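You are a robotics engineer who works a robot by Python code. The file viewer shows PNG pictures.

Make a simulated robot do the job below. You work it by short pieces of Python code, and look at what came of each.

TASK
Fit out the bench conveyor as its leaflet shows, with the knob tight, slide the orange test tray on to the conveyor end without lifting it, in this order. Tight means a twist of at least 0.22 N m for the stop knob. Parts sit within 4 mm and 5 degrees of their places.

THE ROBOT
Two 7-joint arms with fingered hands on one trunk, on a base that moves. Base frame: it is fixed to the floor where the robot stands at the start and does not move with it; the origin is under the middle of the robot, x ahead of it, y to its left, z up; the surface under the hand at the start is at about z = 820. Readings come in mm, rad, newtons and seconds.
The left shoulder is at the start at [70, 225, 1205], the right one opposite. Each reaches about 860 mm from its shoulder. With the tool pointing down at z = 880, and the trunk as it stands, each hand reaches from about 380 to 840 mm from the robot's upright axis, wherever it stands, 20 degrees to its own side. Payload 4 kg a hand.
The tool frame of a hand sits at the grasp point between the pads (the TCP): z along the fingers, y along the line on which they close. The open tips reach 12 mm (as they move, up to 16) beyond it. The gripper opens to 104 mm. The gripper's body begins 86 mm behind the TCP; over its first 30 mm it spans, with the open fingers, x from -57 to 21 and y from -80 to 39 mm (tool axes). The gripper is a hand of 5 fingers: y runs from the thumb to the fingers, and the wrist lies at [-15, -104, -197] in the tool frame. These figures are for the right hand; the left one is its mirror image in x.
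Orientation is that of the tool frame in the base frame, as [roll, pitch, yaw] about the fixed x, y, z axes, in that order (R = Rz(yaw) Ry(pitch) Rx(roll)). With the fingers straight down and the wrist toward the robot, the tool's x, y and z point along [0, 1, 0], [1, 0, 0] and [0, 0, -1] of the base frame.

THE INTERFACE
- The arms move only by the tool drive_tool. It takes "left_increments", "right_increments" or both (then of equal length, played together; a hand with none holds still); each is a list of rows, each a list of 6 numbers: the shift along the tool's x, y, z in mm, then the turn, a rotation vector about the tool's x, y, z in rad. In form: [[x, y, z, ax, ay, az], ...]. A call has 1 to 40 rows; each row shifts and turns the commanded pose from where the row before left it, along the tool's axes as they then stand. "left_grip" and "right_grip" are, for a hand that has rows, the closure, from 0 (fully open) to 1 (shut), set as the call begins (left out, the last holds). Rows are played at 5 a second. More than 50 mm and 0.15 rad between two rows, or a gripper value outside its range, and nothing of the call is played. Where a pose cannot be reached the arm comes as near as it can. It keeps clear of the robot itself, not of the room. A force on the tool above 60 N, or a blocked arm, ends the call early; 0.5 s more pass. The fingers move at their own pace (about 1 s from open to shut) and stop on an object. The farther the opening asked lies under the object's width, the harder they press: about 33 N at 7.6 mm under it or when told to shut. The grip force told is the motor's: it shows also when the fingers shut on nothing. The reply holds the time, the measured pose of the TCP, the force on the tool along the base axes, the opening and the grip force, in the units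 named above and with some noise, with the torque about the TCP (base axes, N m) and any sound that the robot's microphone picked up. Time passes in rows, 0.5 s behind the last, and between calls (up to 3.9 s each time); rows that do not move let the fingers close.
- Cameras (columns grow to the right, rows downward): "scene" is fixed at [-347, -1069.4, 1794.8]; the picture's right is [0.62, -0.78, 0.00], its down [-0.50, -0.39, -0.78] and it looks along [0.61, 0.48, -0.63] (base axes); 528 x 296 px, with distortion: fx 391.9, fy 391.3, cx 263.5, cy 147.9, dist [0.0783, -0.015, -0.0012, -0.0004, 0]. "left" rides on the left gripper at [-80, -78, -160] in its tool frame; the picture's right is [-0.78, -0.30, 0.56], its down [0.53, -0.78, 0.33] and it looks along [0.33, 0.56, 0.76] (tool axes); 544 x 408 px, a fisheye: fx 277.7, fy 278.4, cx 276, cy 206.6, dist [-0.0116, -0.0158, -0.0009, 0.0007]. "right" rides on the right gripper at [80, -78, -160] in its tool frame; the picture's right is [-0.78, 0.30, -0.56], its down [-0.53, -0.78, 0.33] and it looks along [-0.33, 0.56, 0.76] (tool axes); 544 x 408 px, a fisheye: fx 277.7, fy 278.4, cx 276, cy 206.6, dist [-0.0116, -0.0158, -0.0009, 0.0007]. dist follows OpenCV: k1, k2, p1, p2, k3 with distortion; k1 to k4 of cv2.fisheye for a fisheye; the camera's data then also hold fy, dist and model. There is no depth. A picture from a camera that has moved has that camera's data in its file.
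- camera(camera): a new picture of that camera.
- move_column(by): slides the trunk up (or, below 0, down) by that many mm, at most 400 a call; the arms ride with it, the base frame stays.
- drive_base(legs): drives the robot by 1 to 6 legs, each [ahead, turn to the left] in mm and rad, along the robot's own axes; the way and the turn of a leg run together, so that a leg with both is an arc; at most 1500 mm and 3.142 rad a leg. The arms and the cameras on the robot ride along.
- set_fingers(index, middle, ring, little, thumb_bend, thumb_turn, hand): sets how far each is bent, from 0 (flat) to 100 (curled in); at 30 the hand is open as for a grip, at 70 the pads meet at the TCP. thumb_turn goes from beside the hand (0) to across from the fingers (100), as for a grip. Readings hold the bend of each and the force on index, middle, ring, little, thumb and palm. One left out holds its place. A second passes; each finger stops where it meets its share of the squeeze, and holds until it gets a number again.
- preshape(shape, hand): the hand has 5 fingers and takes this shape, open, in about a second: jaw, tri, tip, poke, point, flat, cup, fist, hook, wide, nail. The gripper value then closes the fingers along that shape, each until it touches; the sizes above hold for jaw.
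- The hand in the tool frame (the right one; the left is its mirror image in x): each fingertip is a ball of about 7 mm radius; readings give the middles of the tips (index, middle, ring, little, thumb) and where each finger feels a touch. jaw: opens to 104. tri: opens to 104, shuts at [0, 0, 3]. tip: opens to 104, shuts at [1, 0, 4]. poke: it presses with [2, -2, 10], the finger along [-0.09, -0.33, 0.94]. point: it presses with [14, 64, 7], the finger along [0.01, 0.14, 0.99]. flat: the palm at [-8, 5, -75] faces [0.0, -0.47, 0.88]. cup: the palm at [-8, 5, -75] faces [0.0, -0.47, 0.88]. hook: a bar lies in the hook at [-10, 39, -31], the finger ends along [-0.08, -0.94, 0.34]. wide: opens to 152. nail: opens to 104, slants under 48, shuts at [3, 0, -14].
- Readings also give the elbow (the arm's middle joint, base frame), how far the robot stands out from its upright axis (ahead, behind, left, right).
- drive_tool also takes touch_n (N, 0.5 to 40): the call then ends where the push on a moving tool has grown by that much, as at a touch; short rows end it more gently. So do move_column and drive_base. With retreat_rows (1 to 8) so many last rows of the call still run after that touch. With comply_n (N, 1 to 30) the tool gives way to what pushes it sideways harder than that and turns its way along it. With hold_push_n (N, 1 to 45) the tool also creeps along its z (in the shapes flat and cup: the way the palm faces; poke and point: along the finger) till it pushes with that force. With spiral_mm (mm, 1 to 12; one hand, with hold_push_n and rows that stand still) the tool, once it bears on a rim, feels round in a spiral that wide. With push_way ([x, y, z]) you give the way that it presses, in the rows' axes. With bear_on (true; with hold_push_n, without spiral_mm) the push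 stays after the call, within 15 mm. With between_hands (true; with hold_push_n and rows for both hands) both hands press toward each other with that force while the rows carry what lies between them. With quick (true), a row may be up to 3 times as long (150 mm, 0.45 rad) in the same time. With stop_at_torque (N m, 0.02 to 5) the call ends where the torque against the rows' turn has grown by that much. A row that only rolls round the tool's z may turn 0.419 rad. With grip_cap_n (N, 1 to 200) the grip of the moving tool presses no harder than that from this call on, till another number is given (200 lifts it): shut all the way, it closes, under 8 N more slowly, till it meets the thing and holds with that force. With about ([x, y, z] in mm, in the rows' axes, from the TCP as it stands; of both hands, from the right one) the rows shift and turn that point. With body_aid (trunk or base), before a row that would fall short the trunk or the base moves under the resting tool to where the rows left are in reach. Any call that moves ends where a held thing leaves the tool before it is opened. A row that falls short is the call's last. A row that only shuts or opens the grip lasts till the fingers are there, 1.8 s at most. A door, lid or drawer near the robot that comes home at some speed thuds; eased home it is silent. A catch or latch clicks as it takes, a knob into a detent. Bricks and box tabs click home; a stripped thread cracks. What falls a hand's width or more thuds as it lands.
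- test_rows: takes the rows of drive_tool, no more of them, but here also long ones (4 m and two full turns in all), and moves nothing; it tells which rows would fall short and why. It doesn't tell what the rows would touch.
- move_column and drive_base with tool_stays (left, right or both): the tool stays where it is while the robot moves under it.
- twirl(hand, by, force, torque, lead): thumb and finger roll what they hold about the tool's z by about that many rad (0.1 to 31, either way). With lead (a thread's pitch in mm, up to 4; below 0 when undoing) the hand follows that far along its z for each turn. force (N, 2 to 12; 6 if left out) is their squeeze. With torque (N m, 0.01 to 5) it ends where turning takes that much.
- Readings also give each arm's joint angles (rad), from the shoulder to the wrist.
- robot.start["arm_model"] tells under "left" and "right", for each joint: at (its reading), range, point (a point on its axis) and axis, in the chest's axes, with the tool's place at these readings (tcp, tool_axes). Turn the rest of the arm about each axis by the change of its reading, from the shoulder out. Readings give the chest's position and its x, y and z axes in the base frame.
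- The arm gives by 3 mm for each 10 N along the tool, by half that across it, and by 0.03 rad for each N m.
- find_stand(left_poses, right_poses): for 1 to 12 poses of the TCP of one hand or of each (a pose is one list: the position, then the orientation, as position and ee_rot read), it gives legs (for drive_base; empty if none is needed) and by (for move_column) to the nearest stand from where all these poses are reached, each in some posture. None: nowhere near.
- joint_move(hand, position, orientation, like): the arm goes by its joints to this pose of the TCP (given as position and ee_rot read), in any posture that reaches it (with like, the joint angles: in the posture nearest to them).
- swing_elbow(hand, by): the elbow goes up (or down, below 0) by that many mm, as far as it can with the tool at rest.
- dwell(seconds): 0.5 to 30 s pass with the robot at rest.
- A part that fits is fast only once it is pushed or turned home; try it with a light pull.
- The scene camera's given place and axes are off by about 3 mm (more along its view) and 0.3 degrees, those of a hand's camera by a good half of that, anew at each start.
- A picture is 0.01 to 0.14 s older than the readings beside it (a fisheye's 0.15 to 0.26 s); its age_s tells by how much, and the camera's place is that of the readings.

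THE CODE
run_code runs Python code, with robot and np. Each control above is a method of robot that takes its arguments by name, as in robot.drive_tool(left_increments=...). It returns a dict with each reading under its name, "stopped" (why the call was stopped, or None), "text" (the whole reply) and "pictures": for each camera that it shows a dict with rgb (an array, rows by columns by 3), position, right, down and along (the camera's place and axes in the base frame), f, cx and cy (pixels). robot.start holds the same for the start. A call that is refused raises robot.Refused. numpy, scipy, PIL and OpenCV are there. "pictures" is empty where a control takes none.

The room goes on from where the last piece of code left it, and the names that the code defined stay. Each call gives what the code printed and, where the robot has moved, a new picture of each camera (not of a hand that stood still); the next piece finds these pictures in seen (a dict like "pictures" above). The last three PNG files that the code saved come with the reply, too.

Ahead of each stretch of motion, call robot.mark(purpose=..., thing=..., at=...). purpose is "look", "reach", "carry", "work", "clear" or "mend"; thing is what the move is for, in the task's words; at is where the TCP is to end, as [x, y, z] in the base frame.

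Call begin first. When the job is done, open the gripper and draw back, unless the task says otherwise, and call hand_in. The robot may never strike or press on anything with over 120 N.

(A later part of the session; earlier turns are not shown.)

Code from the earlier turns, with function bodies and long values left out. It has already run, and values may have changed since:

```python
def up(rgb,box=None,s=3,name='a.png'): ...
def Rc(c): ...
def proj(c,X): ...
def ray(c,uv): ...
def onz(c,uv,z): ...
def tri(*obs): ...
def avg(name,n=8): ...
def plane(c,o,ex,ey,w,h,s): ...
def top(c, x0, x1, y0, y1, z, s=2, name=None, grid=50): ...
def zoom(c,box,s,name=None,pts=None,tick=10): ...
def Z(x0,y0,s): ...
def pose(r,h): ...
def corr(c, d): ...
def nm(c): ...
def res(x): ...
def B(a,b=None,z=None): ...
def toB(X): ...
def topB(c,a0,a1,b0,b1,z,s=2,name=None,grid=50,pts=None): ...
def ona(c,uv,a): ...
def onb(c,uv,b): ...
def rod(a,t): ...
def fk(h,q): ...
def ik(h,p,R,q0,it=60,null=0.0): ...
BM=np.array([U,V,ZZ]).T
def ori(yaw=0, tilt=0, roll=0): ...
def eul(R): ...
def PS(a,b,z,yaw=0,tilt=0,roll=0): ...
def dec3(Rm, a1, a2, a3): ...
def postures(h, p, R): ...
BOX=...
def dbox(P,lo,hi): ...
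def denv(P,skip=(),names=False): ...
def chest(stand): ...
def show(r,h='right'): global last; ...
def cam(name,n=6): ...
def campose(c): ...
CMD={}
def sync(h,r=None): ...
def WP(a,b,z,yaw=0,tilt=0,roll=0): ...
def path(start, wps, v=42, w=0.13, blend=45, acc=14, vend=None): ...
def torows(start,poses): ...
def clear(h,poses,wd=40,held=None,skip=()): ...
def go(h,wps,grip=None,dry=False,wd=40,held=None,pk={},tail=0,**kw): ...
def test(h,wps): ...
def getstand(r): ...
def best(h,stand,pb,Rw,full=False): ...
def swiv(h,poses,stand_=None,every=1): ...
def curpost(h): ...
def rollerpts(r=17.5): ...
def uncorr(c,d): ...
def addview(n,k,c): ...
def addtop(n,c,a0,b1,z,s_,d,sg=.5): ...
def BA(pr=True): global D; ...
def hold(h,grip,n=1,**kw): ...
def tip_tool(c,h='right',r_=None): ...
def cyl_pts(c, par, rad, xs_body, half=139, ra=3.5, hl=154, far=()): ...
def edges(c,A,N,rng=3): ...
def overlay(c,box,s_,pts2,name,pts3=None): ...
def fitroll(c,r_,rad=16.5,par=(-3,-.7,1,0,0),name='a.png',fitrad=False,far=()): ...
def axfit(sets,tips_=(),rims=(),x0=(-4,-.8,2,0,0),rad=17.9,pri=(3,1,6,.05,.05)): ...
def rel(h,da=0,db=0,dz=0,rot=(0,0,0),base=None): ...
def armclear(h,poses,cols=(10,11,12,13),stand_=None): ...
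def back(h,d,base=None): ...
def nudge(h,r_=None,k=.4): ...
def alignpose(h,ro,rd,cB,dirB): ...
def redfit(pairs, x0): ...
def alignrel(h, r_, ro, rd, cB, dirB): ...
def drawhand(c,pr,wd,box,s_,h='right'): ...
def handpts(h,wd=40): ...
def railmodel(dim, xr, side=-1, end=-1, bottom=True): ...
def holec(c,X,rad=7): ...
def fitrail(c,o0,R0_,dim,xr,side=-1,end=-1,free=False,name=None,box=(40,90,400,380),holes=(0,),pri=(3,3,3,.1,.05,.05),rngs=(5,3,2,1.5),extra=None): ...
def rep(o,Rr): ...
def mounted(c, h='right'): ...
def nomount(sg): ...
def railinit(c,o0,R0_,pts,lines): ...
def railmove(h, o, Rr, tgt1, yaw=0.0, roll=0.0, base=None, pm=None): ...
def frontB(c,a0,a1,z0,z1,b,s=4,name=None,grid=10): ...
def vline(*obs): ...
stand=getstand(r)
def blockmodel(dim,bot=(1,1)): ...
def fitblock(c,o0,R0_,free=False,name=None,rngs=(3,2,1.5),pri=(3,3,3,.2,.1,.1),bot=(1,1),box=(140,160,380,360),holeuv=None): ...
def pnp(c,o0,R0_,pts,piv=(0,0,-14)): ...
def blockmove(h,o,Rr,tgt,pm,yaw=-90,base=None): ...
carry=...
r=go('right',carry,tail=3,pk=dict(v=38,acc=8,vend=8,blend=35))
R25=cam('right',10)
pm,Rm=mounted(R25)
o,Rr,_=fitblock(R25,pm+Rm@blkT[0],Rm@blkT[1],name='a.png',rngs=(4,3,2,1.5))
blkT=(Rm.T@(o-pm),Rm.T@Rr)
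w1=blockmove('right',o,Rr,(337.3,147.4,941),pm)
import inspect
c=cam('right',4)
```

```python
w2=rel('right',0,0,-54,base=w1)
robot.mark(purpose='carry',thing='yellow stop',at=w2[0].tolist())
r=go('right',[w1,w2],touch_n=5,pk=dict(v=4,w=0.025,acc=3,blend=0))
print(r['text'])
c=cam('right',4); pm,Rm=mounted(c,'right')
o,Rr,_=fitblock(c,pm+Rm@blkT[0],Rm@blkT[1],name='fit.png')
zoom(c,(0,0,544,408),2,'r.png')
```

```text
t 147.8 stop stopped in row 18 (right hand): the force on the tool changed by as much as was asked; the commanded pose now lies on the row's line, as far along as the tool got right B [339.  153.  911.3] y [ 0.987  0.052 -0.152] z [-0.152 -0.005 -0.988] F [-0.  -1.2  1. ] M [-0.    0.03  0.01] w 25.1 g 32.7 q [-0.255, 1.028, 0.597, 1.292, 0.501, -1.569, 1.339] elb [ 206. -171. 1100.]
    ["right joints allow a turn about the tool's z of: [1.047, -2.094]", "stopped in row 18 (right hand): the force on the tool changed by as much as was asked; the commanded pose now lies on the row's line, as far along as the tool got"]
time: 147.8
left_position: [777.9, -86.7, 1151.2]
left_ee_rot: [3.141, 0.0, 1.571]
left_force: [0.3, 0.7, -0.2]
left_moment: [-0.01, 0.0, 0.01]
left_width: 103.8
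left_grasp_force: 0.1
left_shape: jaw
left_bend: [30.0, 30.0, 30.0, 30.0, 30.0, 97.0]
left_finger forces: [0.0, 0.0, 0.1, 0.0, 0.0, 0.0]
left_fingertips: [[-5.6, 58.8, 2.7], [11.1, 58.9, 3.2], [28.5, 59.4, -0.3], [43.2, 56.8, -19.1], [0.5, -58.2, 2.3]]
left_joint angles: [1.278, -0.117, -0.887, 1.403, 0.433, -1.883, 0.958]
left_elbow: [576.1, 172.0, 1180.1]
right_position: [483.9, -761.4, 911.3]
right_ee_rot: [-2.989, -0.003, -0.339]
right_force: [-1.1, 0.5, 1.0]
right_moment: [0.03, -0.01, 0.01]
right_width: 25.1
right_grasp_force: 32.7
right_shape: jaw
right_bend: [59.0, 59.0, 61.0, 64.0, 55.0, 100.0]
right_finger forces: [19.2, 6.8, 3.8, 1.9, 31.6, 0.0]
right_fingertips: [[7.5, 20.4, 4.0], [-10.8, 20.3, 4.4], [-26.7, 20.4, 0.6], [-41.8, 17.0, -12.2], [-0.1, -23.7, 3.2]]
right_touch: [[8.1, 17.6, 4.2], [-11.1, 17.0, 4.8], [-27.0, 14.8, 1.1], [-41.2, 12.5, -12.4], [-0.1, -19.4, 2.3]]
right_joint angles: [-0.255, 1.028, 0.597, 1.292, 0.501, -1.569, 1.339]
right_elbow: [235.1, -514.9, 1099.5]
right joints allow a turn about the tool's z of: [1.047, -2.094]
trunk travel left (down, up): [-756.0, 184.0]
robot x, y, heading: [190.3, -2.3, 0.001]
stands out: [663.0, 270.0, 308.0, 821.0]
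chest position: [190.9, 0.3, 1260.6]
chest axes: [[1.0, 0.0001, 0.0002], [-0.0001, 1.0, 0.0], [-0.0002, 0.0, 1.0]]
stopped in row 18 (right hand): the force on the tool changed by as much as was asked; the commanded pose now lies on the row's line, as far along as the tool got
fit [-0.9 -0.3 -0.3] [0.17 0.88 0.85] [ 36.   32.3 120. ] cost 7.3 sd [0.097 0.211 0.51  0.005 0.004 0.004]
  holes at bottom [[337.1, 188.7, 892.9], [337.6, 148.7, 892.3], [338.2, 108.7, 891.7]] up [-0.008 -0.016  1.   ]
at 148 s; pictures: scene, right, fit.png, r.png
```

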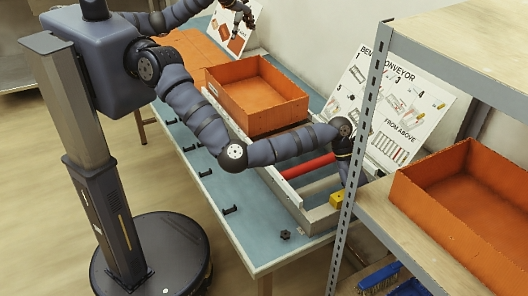

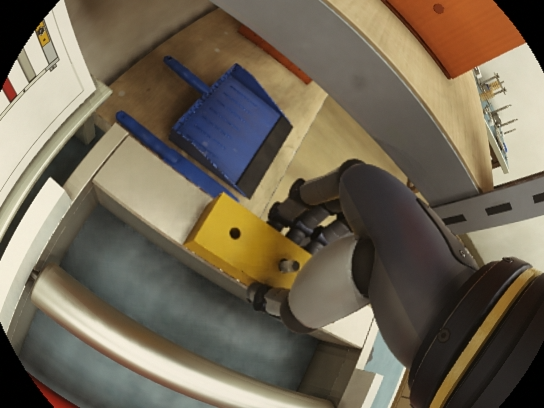

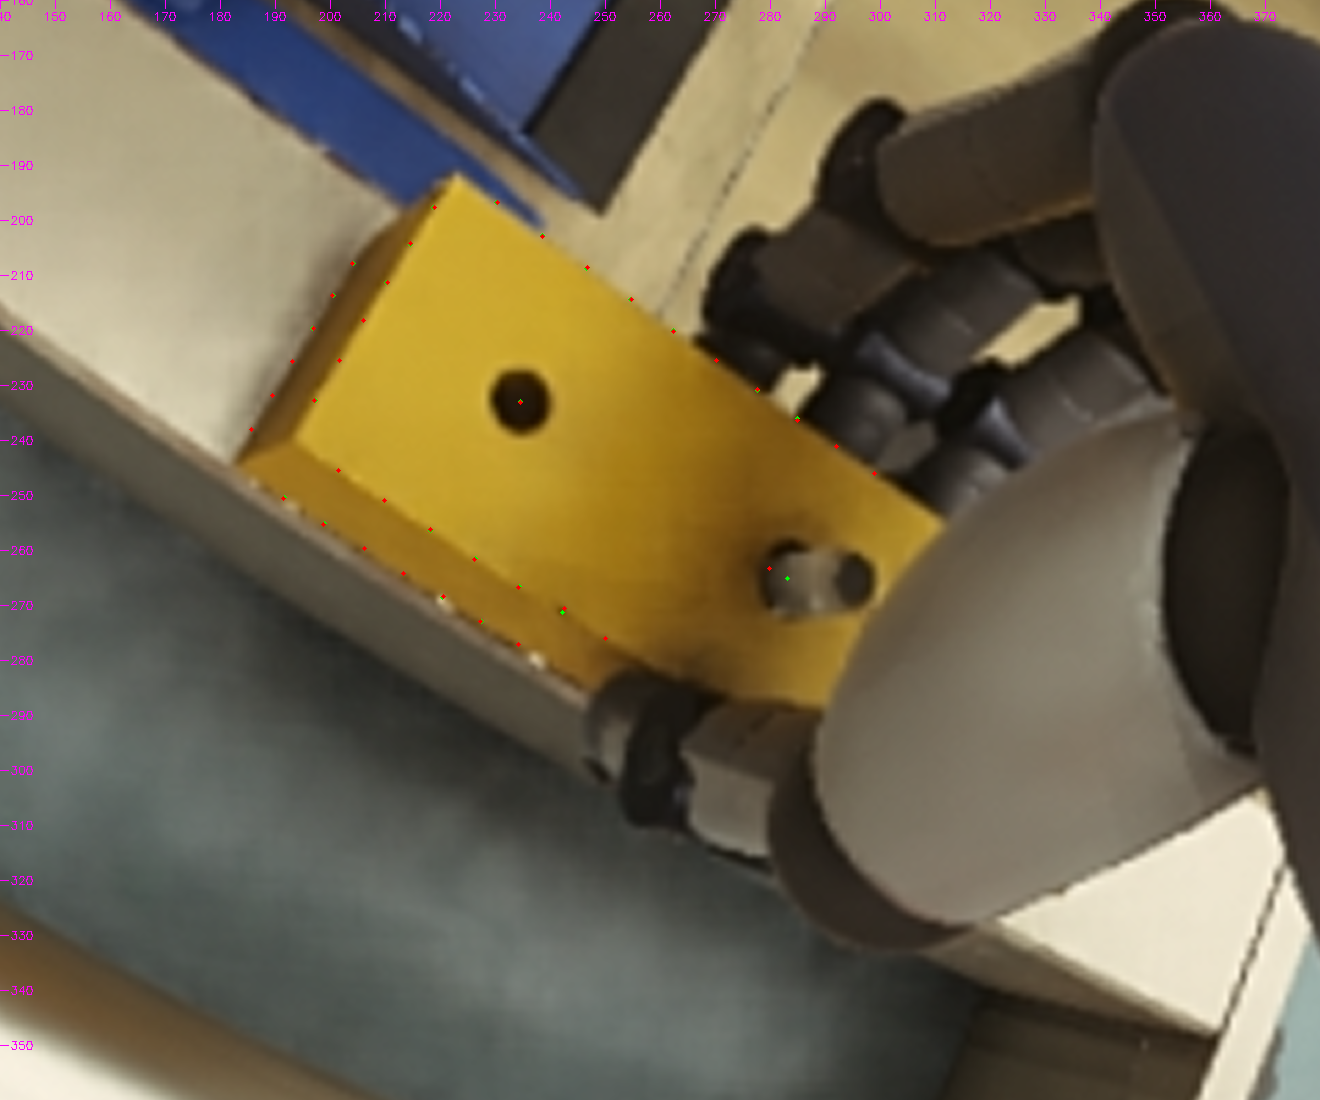

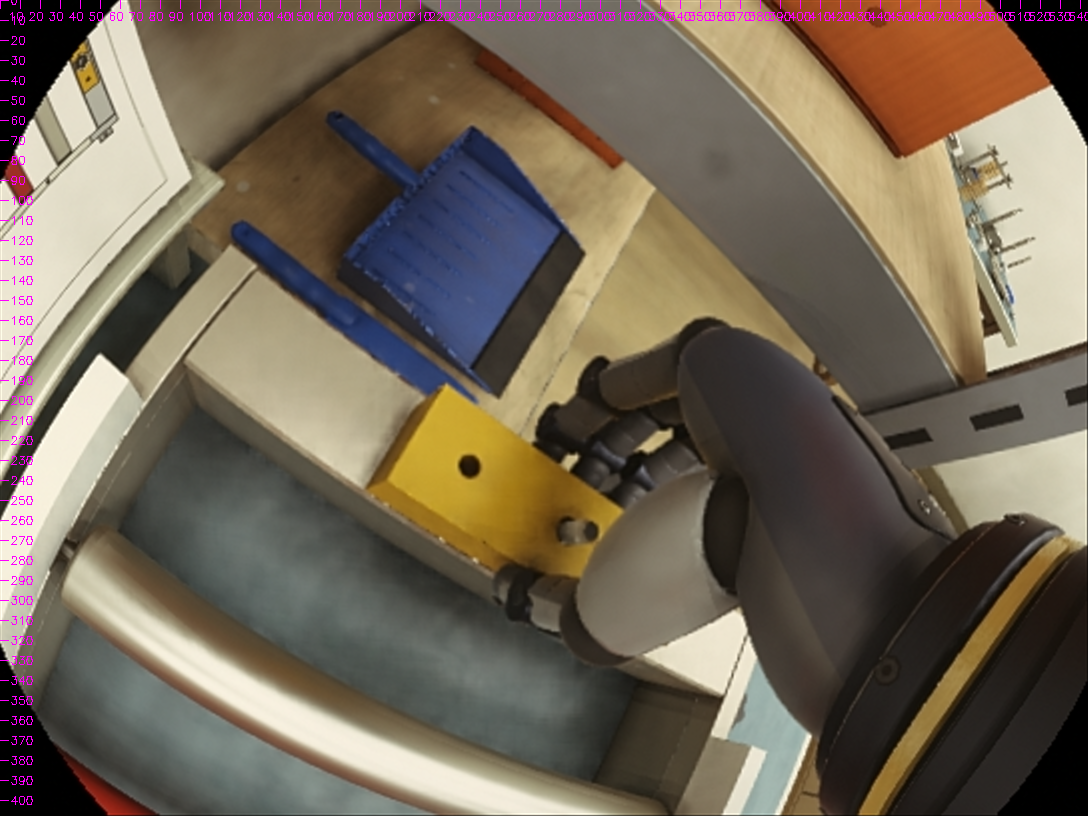

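```python
print(BOX)
s=cam('scene',8); zoom(s,(250,170,400,260),8,'s.png')
topB(s,280,370,-110,-20,836,10,'k.png',10)
zoom(c,(170,180,330,320),7,'r.png')
```

```text
{'table': ([-1300, -215, 780], [385, 480, 821]), 'near': ([-480, -8, 821], [362, 6, 891]), 'far': ([-480, 287, 821], [362, 301, 891]), 'fixN': ([-480, -8, 891], [-68, 6, 920]), 'fixF': ([-480, 287, 891], [-68, 301, 920]), 'end': ([315, -8, 821], [362, 300, 891]), 'tray': ([-470, 17, 897], [-77, 280, 1000]), 'post': ([412, 54, 0], [452, 96, 1500]), 'shelf': ([415, 56, 984], [1200, 490, 1032]), 'shtray': ([478, 125, 1030], [900, 400, 1140]), 'shtop': ([415, 55, 1430], [1200, 490, 1500]), 'wall': ([-1500, 480, 0], [1500, 600, 2500]), 'rol1': ([-65, 7, 860], [-29, 285, 895]), 'rol2': ([29, 7, 860], [65, 285, 895]), 'rol4': ([217, 7, 860], [253, 285, 895]), 'rol3': ([124, 7, 860], [160, 285, 895]), 'railF': ([-63, 287, 890], [298, 301.5, 918]), 'railN': ([-63, -8.5, 890], [298, 6, 918]), 'leafside': ([-70, 330, 820], [-30, 480, 930])}
at 148 s; pictures: s.png, k.png, r.png
```

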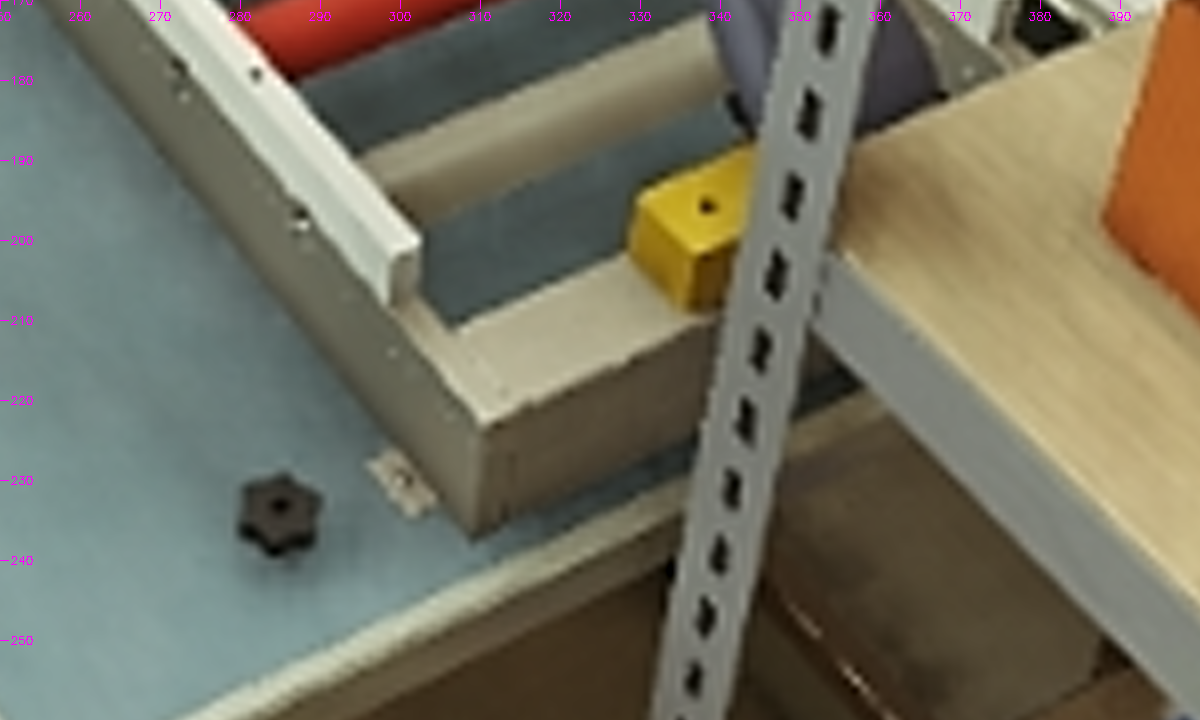

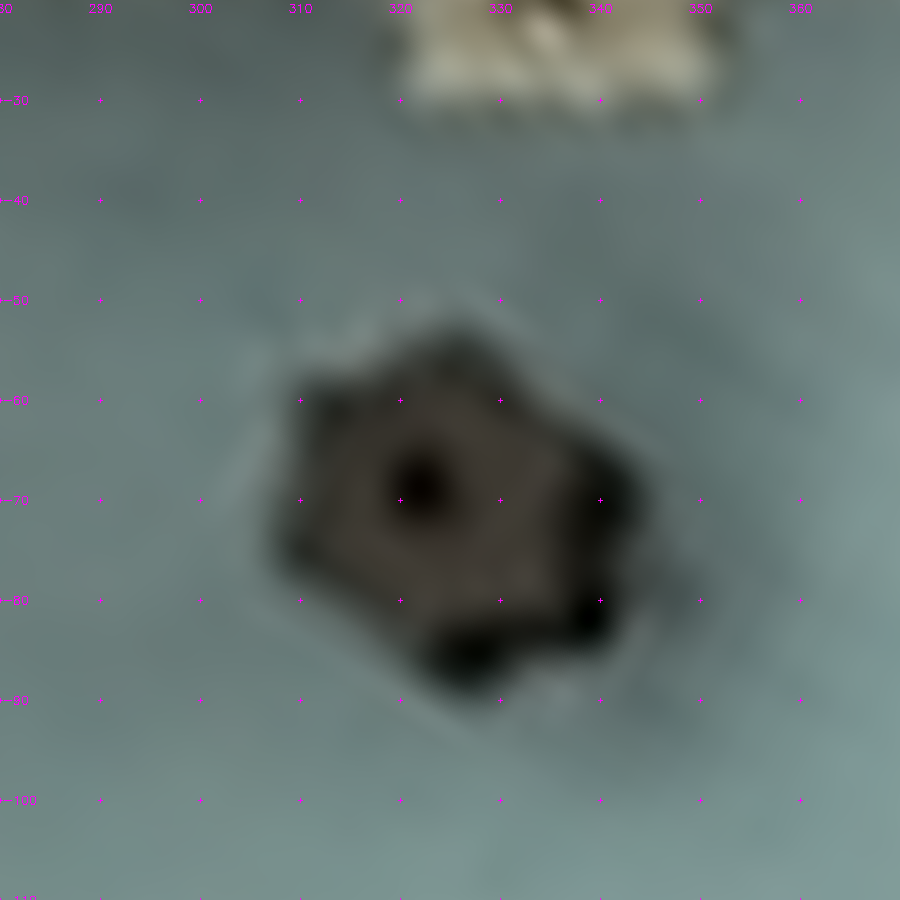

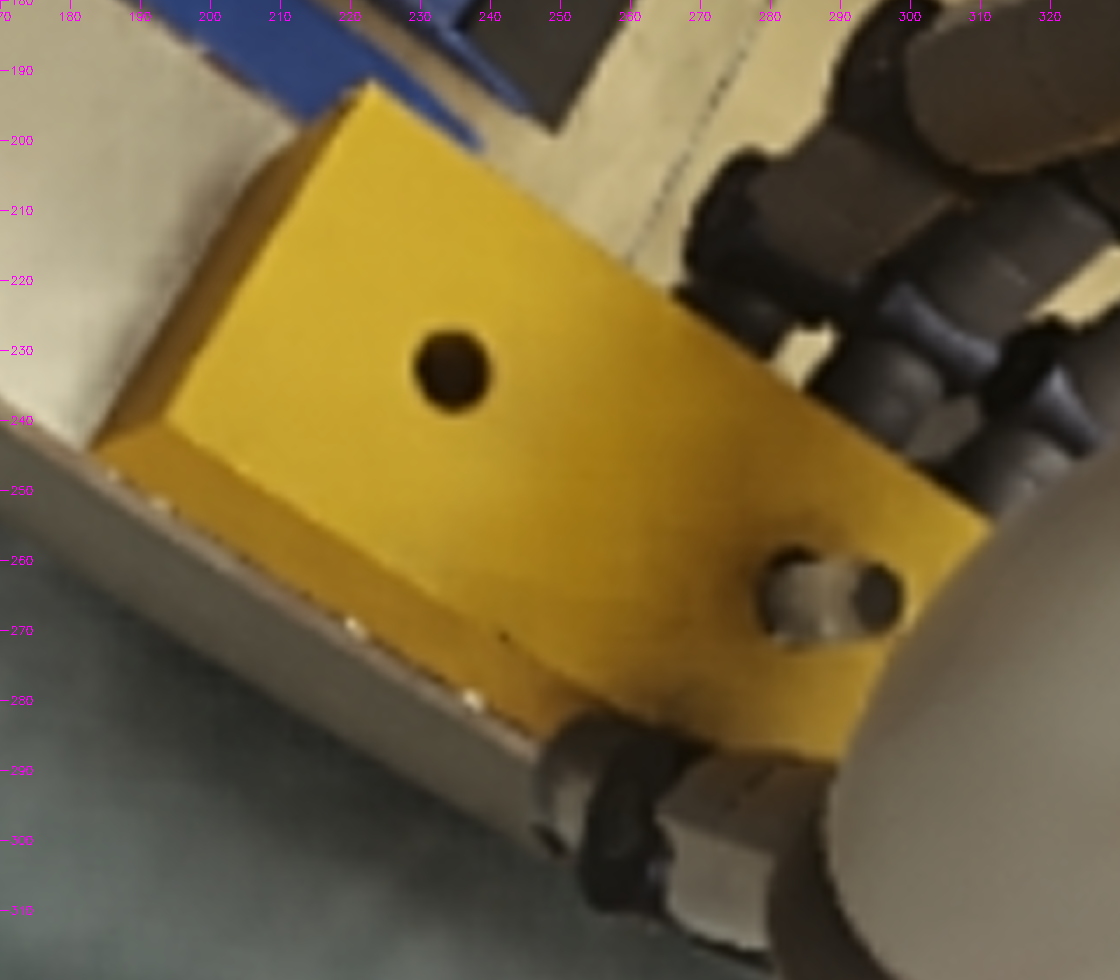

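```python
print('stud tip px ray', toB(onz(c,(295,265.3),937)) if True else '')
wa=rel('right',-3,0,52)
wb=WP(312,60,975,-75,-3)
wc=WP(316,-66,935,-42,0)
wd_=WP(322,-68.7,880,-42,0)
ps=go('right',[wa,wb,wc,wd_],dry=True,wd=50,pk=dict(blend=30))
print(armclear('right',ps))
for z in (880,832):
  for yaw in (-42,-60,-102):
    print(z,yaw,best('right',stand,(322,-68.7,z),ori(yaw,0))[0:3:2], clear('right',[WP(322,-68.7,z,yaw,0)],46), clear('right',[WP(322,-68.7,z,yaw,0)],104))
for yaw in (-20,-30,-42,-60,-75,-90,-102,-120,-135):
    print(yaw,best('right',stand,(338,147,932),ori(yaw,0))[0:3:2], clear('right',[WP(338,147,932,yaw,0)],40))
```

```text
stud tip px ray [337.38840604 146.90127432 937.        ]
12 rows {('hand', 'end'): (15, 0), ('hand', 'post'): (13, 0), ('hand', 'shelf'): (11, 1), ('hand', 'railN'): (29, 6), ('hand', 'near'): (15, 11)}
every row is in reach
right fingertips at the last pose, as now bent (base frame): [[302.0, -676.0, 877.0], [285.0, -684.0, 877.0], [270.0, -691.0, 881.0], [255.0, -694.0, 893.0], [276.0, -639.0, 879.0]]
{10: (104, 'post', 0), 11: (106, 'post', 0), 12: (106, 'post', 0), 13: (106, 'post', 0)}
880 -42 (np.float64(1.9227727830142927), array([  58.95754946, -368.84190183,  979.26448382])) {('hand', 'near'): (17, 0), ('hand', 'end'): (17, 0)} {('hand', 'near'): (-5, 0), ('hand', 'end'): (-5, 0)}
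880 -60 (np.float64(1.7437974409256785), array([  69.74137039, -378.89778022,  988.79413395])) {('hand', 'near'): (25, 0), ('hand', 'end'): (25, 0)} {('hand', 'near'): (17, 0), ('hand', 'end'): (17, 0)}
880 -102 (np.float64(1.9062868629765517), array([ 214.76559052, -141.89990163, 1377.31946792])) {} {}
832 -42 (np.float64(1.6646819753048703), array([ -36.37615481, -160.39357064,  947.58727901])) {('hand', 'table'): (0, 0), ('hand', 'near'): (10, 0), ('hand', 'end'): (10, 0)} {('hand', 'table'): (0, 0), ('hand', 'near'): (-5, 0), ('hand', 'end'): (-5, 0)}
832 -60 (np.float64(1.8650480118687471), array([  53.69281204, -378.45672963,  980.81943137])) {('hand', 'table'): (0, 0), ('hand', 'near'): (20, 0), ('hand', 'end'): (20, 0)} {('hand', 'table'): (0, 0), ('hand', 'near'): (15, 0), ('hand', 'end'): (15, 0)}
832 -102 (np.float64(1.8325116056247424), array([ 215.60889451, -113.26766783, 1335.54368459])) {('hand', 'table'): (0, 0)} {('hand', 'table'): (0, 0)}
-20 (np.float64(1.1530842371590981), array([ 171.51939029,  -68.57748449, 1379.9910059 ])) {('hand', 'shelf'): (12, 0)}
-30 (np.float64(1.5822257650429652), array([ -10.43941981,   50.28441341, 1158.31665712])) {('hand', 'shelf'): (8, 0)}
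-42 (np.float64(2.0673549534166424), array([ -30.8795533 ,   47.25578929, 1140.58781048])) {('hand', 'shelf'): (5, 0)}
-60 (np.float64(2.4766114757470965), array([ -53.16733389,   55.52728366, 1157.2688976 ])) {('hand', 'post'): (26, 0), ('hand', 'shelf'): (7, 0)}
-75 (np.float64(2.697576687413593), array([ 242.41255222, -160.75072651, 1289.34938334])) {('hand', 'post'): (18, 0), ('hand', 'shelf'): (12, 0)}
-90 (np.float64(2.804616498352209), array([ 229.52604014, -128.3131863 , 1298.75609006])) {('hand', 'post'): (19, 0), ('hand', 'shelf'): (21, 0)}
-102 (np.float64(2.7026964694239317), array([ 215.76403069, -101.59853905, 1304.94954927])) {('hand', 'post'): (27, 0), ('hand', 'shelf'): (24, 0)}
-120 (np.float64(2.267091836358746), array([ -39.78623809,   60.93725695, 1179.33147295])) {('hand', 'shelf'): (27, 0)}
-135 (np.float64(1.5051945952426877), array([ -10.74791914,   59.84365015, 1192.89155632])) {}
at 148 s; pictures: scene
```

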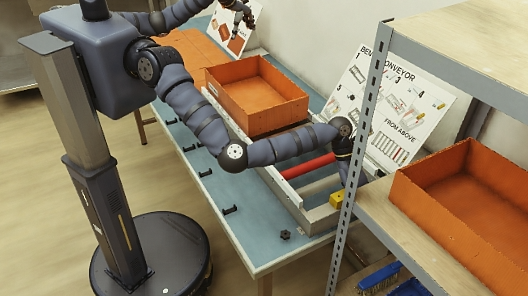

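```python
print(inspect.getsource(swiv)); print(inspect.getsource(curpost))
for yaw in (-102,-90,-75,-60):
    wa=rel('right',-3,0,52)
    wb=WP(318,60,975,(yaw-87)/2,-3)
    wc=WP(320,-66,935,yaw,0)
    wd_=WP(322,-68.7,832,yaw,0)
    print(yaw); ps=go('right',[wa,wb,wc,wd_],dry=True,wd=50,pk=dict(blend=30))
    sc,Q,El,d=best('right',stand,(322,-68.7,832),ori(yaw,0),True)
    print([ (i,round(float(sc[i]),1),El[i].round().tolist()) for i in range(0,len(sc),3) if sc[i]>-0.5])
```

```text
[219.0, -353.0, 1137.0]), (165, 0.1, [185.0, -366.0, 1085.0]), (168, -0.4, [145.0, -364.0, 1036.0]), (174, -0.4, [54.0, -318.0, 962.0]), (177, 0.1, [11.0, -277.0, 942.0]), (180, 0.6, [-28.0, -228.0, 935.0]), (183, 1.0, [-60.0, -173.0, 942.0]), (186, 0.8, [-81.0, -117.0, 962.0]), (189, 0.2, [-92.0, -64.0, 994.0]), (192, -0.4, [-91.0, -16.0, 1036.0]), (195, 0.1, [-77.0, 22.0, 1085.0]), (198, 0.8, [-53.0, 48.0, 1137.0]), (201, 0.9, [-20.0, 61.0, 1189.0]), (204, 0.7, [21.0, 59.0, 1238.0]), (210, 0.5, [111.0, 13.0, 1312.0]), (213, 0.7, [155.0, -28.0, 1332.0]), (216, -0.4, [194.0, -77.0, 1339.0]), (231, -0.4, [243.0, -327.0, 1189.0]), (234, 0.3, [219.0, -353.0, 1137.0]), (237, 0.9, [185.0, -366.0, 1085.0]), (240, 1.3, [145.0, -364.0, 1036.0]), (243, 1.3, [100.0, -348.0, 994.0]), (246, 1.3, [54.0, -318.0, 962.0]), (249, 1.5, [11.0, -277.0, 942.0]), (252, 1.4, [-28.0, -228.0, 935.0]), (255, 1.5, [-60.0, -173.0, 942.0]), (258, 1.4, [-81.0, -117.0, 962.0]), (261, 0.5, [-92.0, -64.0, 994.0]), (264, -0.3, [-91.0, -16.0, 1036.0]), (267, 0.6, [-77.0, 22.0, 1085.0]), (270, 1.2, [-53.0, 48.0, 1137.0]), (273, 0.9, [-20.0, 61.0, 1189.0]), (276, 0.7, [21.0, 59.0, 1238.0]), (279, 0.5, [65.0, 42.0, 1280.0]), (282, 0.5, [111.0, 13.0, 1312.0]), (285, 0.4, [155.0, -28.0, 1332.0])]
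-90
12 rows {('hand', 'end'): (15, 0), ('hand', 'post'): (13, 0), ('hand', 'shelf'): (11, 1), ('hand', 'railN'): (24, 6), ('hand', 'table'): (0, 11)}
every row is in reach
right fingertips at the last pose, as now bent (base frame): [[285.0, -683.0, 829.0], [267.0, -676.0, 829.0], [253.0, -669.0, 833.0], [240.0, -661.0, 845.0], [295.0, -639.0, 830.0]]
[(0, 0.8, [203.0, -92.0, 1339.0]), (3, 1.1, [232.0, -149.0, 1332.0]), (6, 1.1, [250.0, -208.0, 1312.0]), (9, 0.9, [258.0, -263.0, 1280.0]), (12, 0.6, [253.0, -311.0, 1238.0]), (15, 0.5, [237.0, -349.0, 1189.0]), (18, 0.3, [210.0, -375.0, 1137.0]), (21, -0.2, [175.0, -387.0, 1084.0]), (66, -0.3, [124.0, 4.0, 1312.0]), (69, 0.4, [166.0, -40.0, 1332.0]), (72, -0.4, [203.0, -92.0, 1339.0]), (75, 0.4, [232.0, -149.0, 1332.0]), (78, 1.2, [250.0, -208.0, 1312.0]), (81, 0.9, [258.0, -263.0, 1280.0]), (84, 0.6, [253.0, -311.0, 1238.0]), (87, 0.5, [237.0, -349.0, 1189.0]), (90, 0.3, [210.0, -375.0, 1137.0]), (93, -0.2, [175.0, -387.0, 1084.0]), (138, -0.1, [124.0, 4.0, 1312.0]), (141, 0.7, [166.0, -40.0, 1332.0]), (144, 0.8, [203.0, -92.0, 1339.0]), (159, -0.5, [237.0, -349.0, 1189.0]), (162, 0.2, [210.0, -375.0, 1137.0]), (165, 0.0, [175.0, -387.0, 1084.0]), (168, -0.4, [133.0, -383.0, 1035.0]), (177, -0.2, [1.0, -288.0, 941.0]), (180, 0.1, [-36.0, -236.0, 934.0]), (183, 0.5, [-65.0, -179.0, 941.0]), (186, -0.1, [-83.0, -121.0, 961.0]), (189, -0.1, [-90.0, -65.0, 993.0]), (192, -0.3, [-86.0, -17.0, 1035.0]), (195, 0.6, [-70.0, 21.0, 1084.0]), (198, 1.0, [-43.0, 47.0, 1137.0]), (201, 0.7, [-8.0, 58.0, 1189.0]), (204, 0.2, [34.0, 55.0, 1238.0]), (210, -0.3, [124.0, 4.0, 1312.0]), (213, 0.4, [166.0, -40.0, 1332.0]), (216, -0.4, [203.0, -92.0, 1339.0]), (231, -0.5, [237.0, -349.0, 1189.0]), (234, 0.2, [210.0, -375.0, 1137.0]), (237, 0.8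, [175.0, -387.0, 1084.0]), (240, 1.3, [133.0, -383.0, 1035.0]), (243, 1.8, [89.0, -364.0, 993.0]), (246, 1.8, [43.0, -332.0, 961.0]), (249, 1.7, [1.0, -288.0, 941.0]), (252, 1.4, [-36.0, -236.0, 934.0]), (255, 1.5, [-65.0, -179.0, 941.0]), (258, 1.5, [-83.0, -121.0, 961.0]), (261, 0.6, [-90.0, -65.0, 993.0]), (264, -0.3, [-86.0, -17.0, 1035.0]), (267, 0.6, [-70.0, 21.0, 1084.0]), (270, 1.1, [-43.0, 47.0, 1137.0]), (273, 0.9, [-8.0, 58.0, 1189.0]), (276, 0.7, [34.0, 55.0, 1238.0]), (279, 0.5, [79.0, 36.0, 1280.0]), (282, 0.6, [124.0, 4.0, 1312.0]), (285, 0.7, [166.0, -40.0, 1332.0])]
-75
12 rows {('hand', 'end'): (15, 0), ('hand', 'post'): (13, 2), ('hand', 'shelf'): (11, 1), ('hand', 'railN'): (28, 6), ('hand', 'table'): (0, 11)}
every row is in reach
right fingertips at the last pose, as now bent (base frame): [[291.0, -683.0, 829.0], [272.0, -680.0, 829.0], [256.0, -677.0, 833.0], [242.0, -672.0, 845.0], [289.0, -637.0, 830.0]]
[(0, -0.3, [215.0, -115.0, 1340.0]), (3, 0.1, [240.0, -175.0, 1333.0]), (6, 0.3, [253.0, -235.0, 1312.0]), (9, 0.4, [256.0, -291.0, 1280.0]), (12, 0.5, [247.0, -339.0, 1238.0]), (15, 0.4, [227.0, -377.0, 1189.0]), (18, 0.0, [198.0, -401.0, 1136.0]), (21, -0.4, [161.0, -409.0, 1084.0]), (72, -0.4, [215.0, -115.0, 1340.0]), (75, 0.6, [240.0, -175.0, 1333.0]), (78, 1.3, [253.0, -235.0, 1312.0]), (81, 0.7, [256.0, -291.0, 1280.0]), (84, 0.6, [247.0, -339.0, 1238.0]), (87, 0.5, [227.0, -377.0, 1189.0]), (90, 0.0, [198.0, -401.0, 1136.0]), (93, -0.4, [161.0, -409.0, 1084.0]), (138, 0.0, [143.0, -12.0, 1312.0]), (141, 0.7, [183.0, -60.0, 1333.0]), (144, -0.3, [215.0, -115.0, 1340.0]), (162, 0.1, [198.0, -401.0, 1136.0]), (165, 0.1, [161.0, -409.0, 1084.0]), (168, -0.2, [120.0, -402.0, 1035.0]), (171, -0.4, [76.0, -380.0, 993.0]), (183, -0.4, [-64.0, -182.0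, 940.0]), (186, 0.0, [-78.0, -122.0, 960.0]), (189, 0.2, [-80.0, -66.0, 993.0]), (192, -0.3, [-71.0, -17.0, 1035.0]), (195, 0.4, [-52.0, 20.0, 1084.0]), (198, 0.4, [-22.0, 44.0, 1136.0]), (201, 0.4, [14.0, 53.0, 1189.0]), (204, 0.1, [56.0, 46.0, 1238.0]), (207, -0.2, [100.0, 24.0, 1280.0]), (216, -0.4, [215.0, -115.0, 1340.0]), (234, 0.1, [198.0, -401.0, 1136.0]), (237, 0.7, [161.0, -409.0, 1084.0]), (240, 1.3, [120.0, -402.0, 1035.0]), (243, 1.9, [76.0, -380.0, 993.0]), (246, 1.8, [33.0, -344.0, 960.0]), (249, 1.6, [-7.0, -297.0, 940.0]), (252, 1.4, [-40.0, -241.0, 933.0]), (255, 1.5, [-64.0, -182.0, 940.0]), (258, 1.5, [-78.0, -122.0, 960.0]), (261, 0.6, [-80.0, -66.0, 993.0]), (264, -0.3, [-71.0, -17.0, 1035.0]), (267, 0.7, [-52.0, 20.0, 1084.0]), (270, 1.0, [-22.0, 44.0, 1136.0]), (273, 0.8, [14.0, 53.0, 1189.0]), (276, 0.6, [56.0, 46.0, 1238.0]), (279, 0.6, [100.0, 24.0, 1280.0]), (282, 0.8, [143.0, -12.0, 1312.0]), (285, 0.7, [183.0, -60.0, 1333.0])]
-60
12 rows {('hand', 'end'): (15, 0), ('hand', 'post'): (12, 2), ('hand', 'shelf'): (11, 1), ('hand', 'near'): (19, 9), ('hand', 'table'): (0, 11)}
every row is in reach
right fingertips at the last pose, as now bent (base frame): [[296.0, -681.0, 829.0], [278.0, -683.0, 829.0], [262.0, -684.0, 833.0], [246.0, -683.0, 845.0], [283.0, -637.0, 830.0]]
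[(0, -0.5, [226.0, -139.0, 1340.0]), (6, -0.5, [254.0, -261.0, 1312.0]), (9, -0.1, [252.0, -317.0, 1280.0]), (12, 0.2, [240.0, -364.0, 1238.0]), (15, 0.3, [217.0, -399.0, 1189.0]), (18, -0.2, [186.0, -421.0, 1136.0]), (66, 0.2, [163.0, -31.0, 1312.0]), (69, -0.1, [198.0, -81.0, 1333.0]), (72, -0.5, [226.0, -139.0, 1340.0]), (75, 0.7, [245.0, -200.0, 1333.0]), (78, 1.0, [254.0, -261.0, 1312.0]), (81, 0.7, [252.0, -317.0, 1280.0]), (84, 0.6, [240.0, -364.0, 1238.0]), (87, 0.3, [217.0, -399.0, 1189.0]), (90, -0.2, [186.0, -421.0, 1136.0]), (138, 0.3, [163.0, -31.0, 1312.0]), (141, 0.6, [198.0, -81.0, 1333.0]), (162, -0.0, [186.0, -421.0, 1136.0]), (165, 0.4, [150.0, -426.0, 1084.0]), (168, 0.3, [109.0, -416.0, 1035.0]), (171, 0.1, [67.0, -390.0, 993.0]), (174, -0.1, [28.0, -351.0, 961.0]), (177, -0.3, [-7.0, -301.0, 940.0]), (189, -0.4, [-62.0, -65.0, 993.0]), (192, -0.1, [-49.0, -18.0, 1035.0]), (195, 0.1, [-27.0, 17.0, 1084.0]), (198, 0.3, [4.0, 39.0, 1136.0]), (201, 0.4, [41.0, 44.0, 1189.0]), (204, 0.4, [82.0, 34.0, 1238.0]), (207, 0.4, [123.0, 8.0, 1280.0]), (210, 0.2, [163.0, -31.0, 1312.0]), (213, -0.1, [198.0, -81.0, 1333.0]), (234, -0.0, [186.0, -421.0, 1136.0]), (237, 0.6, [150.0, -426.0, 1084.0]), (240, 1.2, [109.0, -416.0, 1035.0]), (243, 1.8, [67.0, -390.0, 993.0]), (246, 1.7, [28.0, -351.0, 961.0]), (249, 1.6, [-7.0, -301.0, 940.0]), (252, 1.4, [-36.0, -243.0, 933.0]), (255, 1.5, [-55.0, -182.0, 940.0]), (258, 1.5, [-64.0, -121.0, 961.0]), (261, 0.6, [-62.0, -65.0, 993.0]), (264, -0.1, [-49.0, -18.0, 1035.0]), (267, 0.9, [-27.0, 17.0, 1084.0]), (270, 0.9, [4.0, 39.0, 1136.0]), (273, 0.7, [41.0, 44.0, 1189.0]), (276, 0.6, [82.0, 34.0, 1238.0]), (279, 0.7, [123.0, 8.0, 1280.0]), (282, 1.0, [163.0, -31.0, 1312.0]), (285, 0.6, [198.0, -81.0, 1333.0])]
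at 148 s; pictures: scene
```

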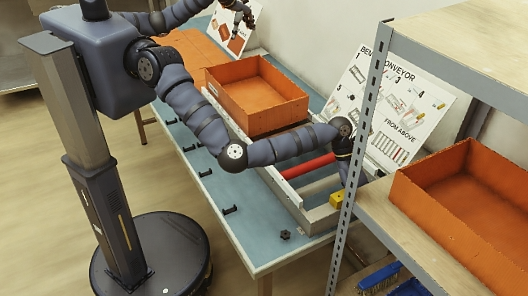

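```python
wa=rel('right',-3,0,52)
wb=WP(318,60,972,-96,-4)
wc=WP(321,-68,945,-102,0)
wd_=WP(322,-68.7,872,-102,0)
poses=path(CMD['right'],[wa,wb,wc,wd_],blend=30)
t=robot.test_rows(right_increments=torows(CMD['right'],poses))['text']; print(t, clear('right',poses,48))
if 'every row' in t:
    robot.mark(purpose='clear',thing='yellow stop',at=wa[0].tolist())
    r=hold('right',0.55)
    c=cam('right',3); pm,Rm=mounted(c,'right'); c_rel=c
    o,Rr,_=fitblock(c,o,Rr,name='fit.png')
```

```text
every row is in reach
right fingertips at the last pose, as now bent (base frame): [[281.0, -683.0, 869.0], [265.0, -672.0, 869.0], [252.0, -662.0, 873.0], [242.0, -651.0, 885.0], [299.0, -641.0, 871.0]] {('hand', 'end'): (15, 0), ('hand', 'post'): (14, 0), ('hand', 'shelf'): (11, 1), ('hand', 'railN'): (29, 6)}
t 149.2 stop None right B [338.8 153.5 911.5] y [ 0.987  0.054 -0.152] z [-0.152 -0.004 -0.988] F [-0.6  0.8  0.5] M [ 0.02 -0.02  0.  ] w 47.0 g 0.1 q [-0.251, 1.026, 0.593, 1.292, 0.501, -1.567, 1.34] elb [ 206. -171. 1100.]
    ["right joints allow a turn about the tool's z of: [1.047, -2.094]"]
    tips [[5.7, 30.2, 3.9], [-11.2, 31.2, 4.4], [-26.9, 31.2, -0.6], [-43.1, 33.1, -12.0], [0.5, -31.8, 3.2]] ff [0.0, 0.0, 0.0, 0.1, 0.0, 0.1]
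fit [-0.9 -1.4 -0.2] [-0.66  0.07 -0.44] [ 36.   32.3 120. ] cost 7.2 sd [0.105 0.209 0.508 0.004 0.004 0.004]
  holes at bottom [[335.8, 189.6, 892.8], [336.0, 149.6, 892.1], [336.3, 109.6, 891.4]] up [ 0.003 -0.017  1.   ]
at 149 s; pictures: scene, right, fit.png
```

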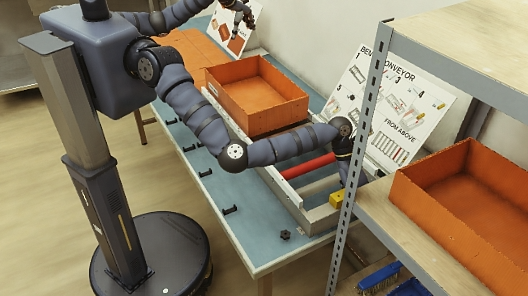

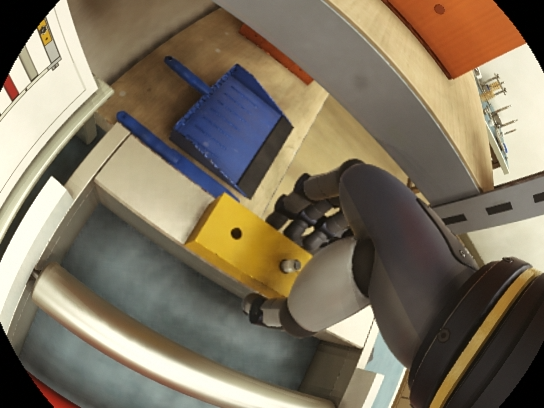

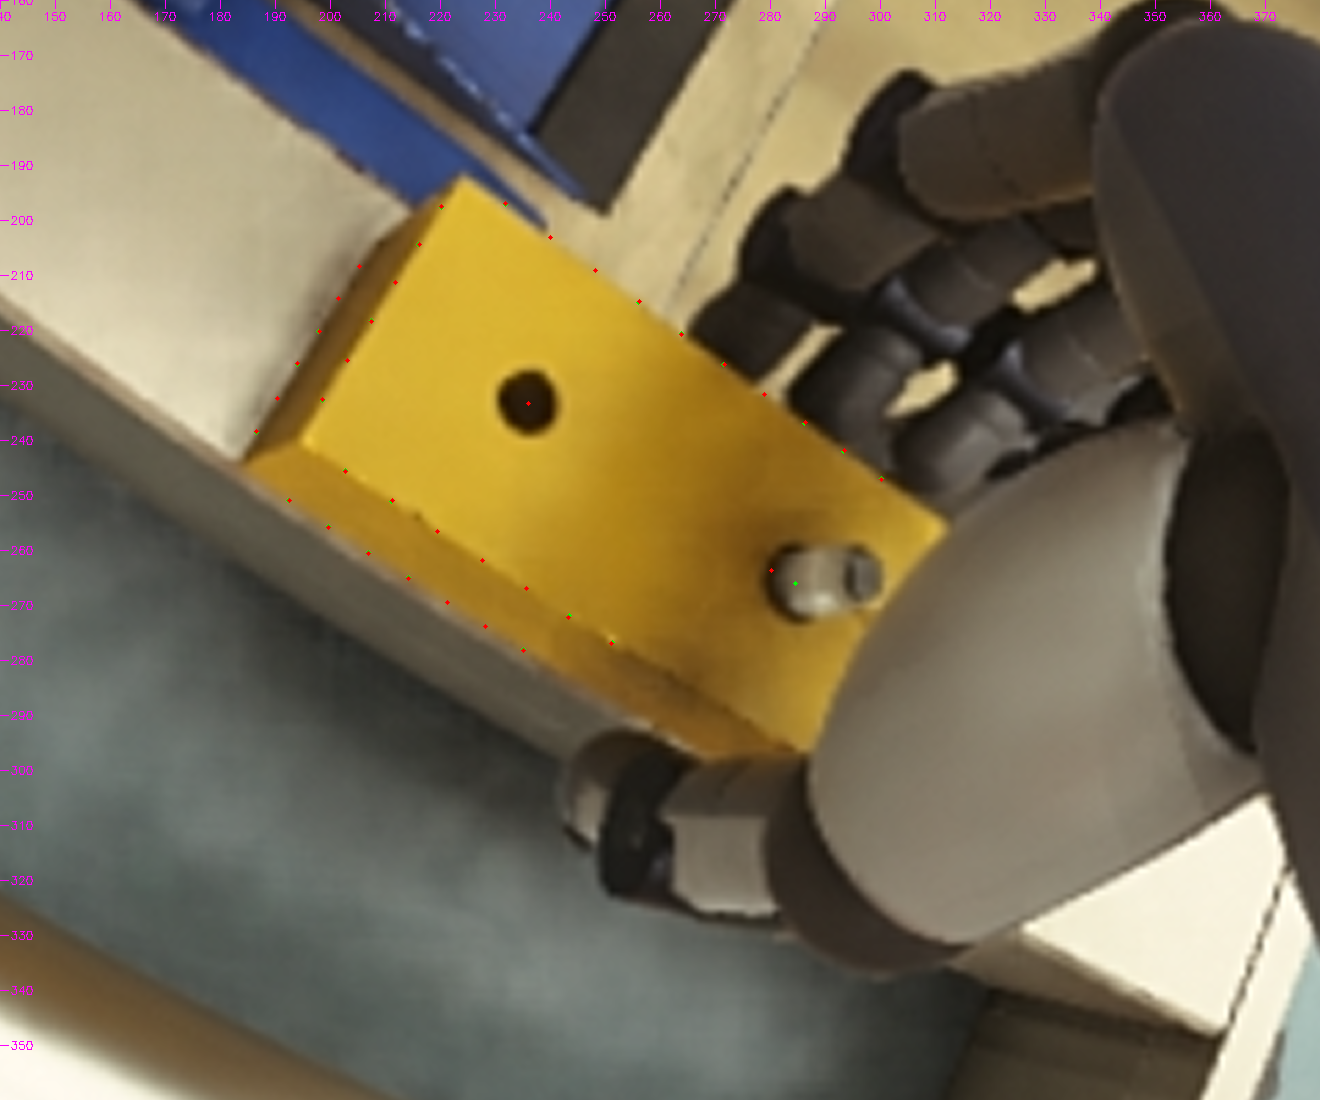

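```python
robot.mark(purpose='reach',thing='stop knob',at=wd_[0].tolist())
r=go('right',[wa,wb,wc,wd_],pk=dict(blend=30))
if not r['stopped']:
    r=robot.preshape(shape='tip',hand='right'); show(r,'right'); print(r['right_fingertips'],r['right_bend'])
c=cam('right',5); ck=c
zoom(c,(0,0,544,408),2,'r.png')
topB(c,290,355,-100,-35,836,14,'k.png',10)
s=cam('scene',4); zoom(s,(230,140,400,260),7,'s.png')
```

```text
t 151.7 stop None right B [322.2 -68.  872.4] y [ 0.978 -0.208 -0.001] z [-0.     0.001 -1.   ] F [-0.4 -0.8  0.4] M [-0.02  0.02 -0.03] w 47.0 g 0.1 q [-0.714, 0.461, 0.974, 1.932, 0.18, -1.712, 1.497] elb [ 146. -363. 1035.]
    ["right joints allow a turn about the tool's z of: [1.396, -4.363]"]
    off [0.2 0.7 0.4] [ 0.06  0.02 -0.01]
t 152.6 stop None right B [322.2 -67.8 872.7] y [ 0.978 -0.208 -0.001] z [-0.     0.001 -1.   ] F [0.7 0.4 0.9] M [-0.01  0.01 -0.01] w 97.3 g 0.1 q [-0.714, 0.463, 0.974, 1.932, 0.18, -1.712, 1.499] elb [ 146. -363. 1035.]
[[0.3, 57.0, 2.7], [-8.9, -2.9, -43.3], [-25.6, -6.6, -51.0], [-36.5, -8.8, -57.0], [-0.3, -58.9, 1.6]] [31.0, 90.0, 92.0, 93.0, 33.0, 98.0]
at 155 s; pictures: scene, right, r.png, k.png, s.png
```

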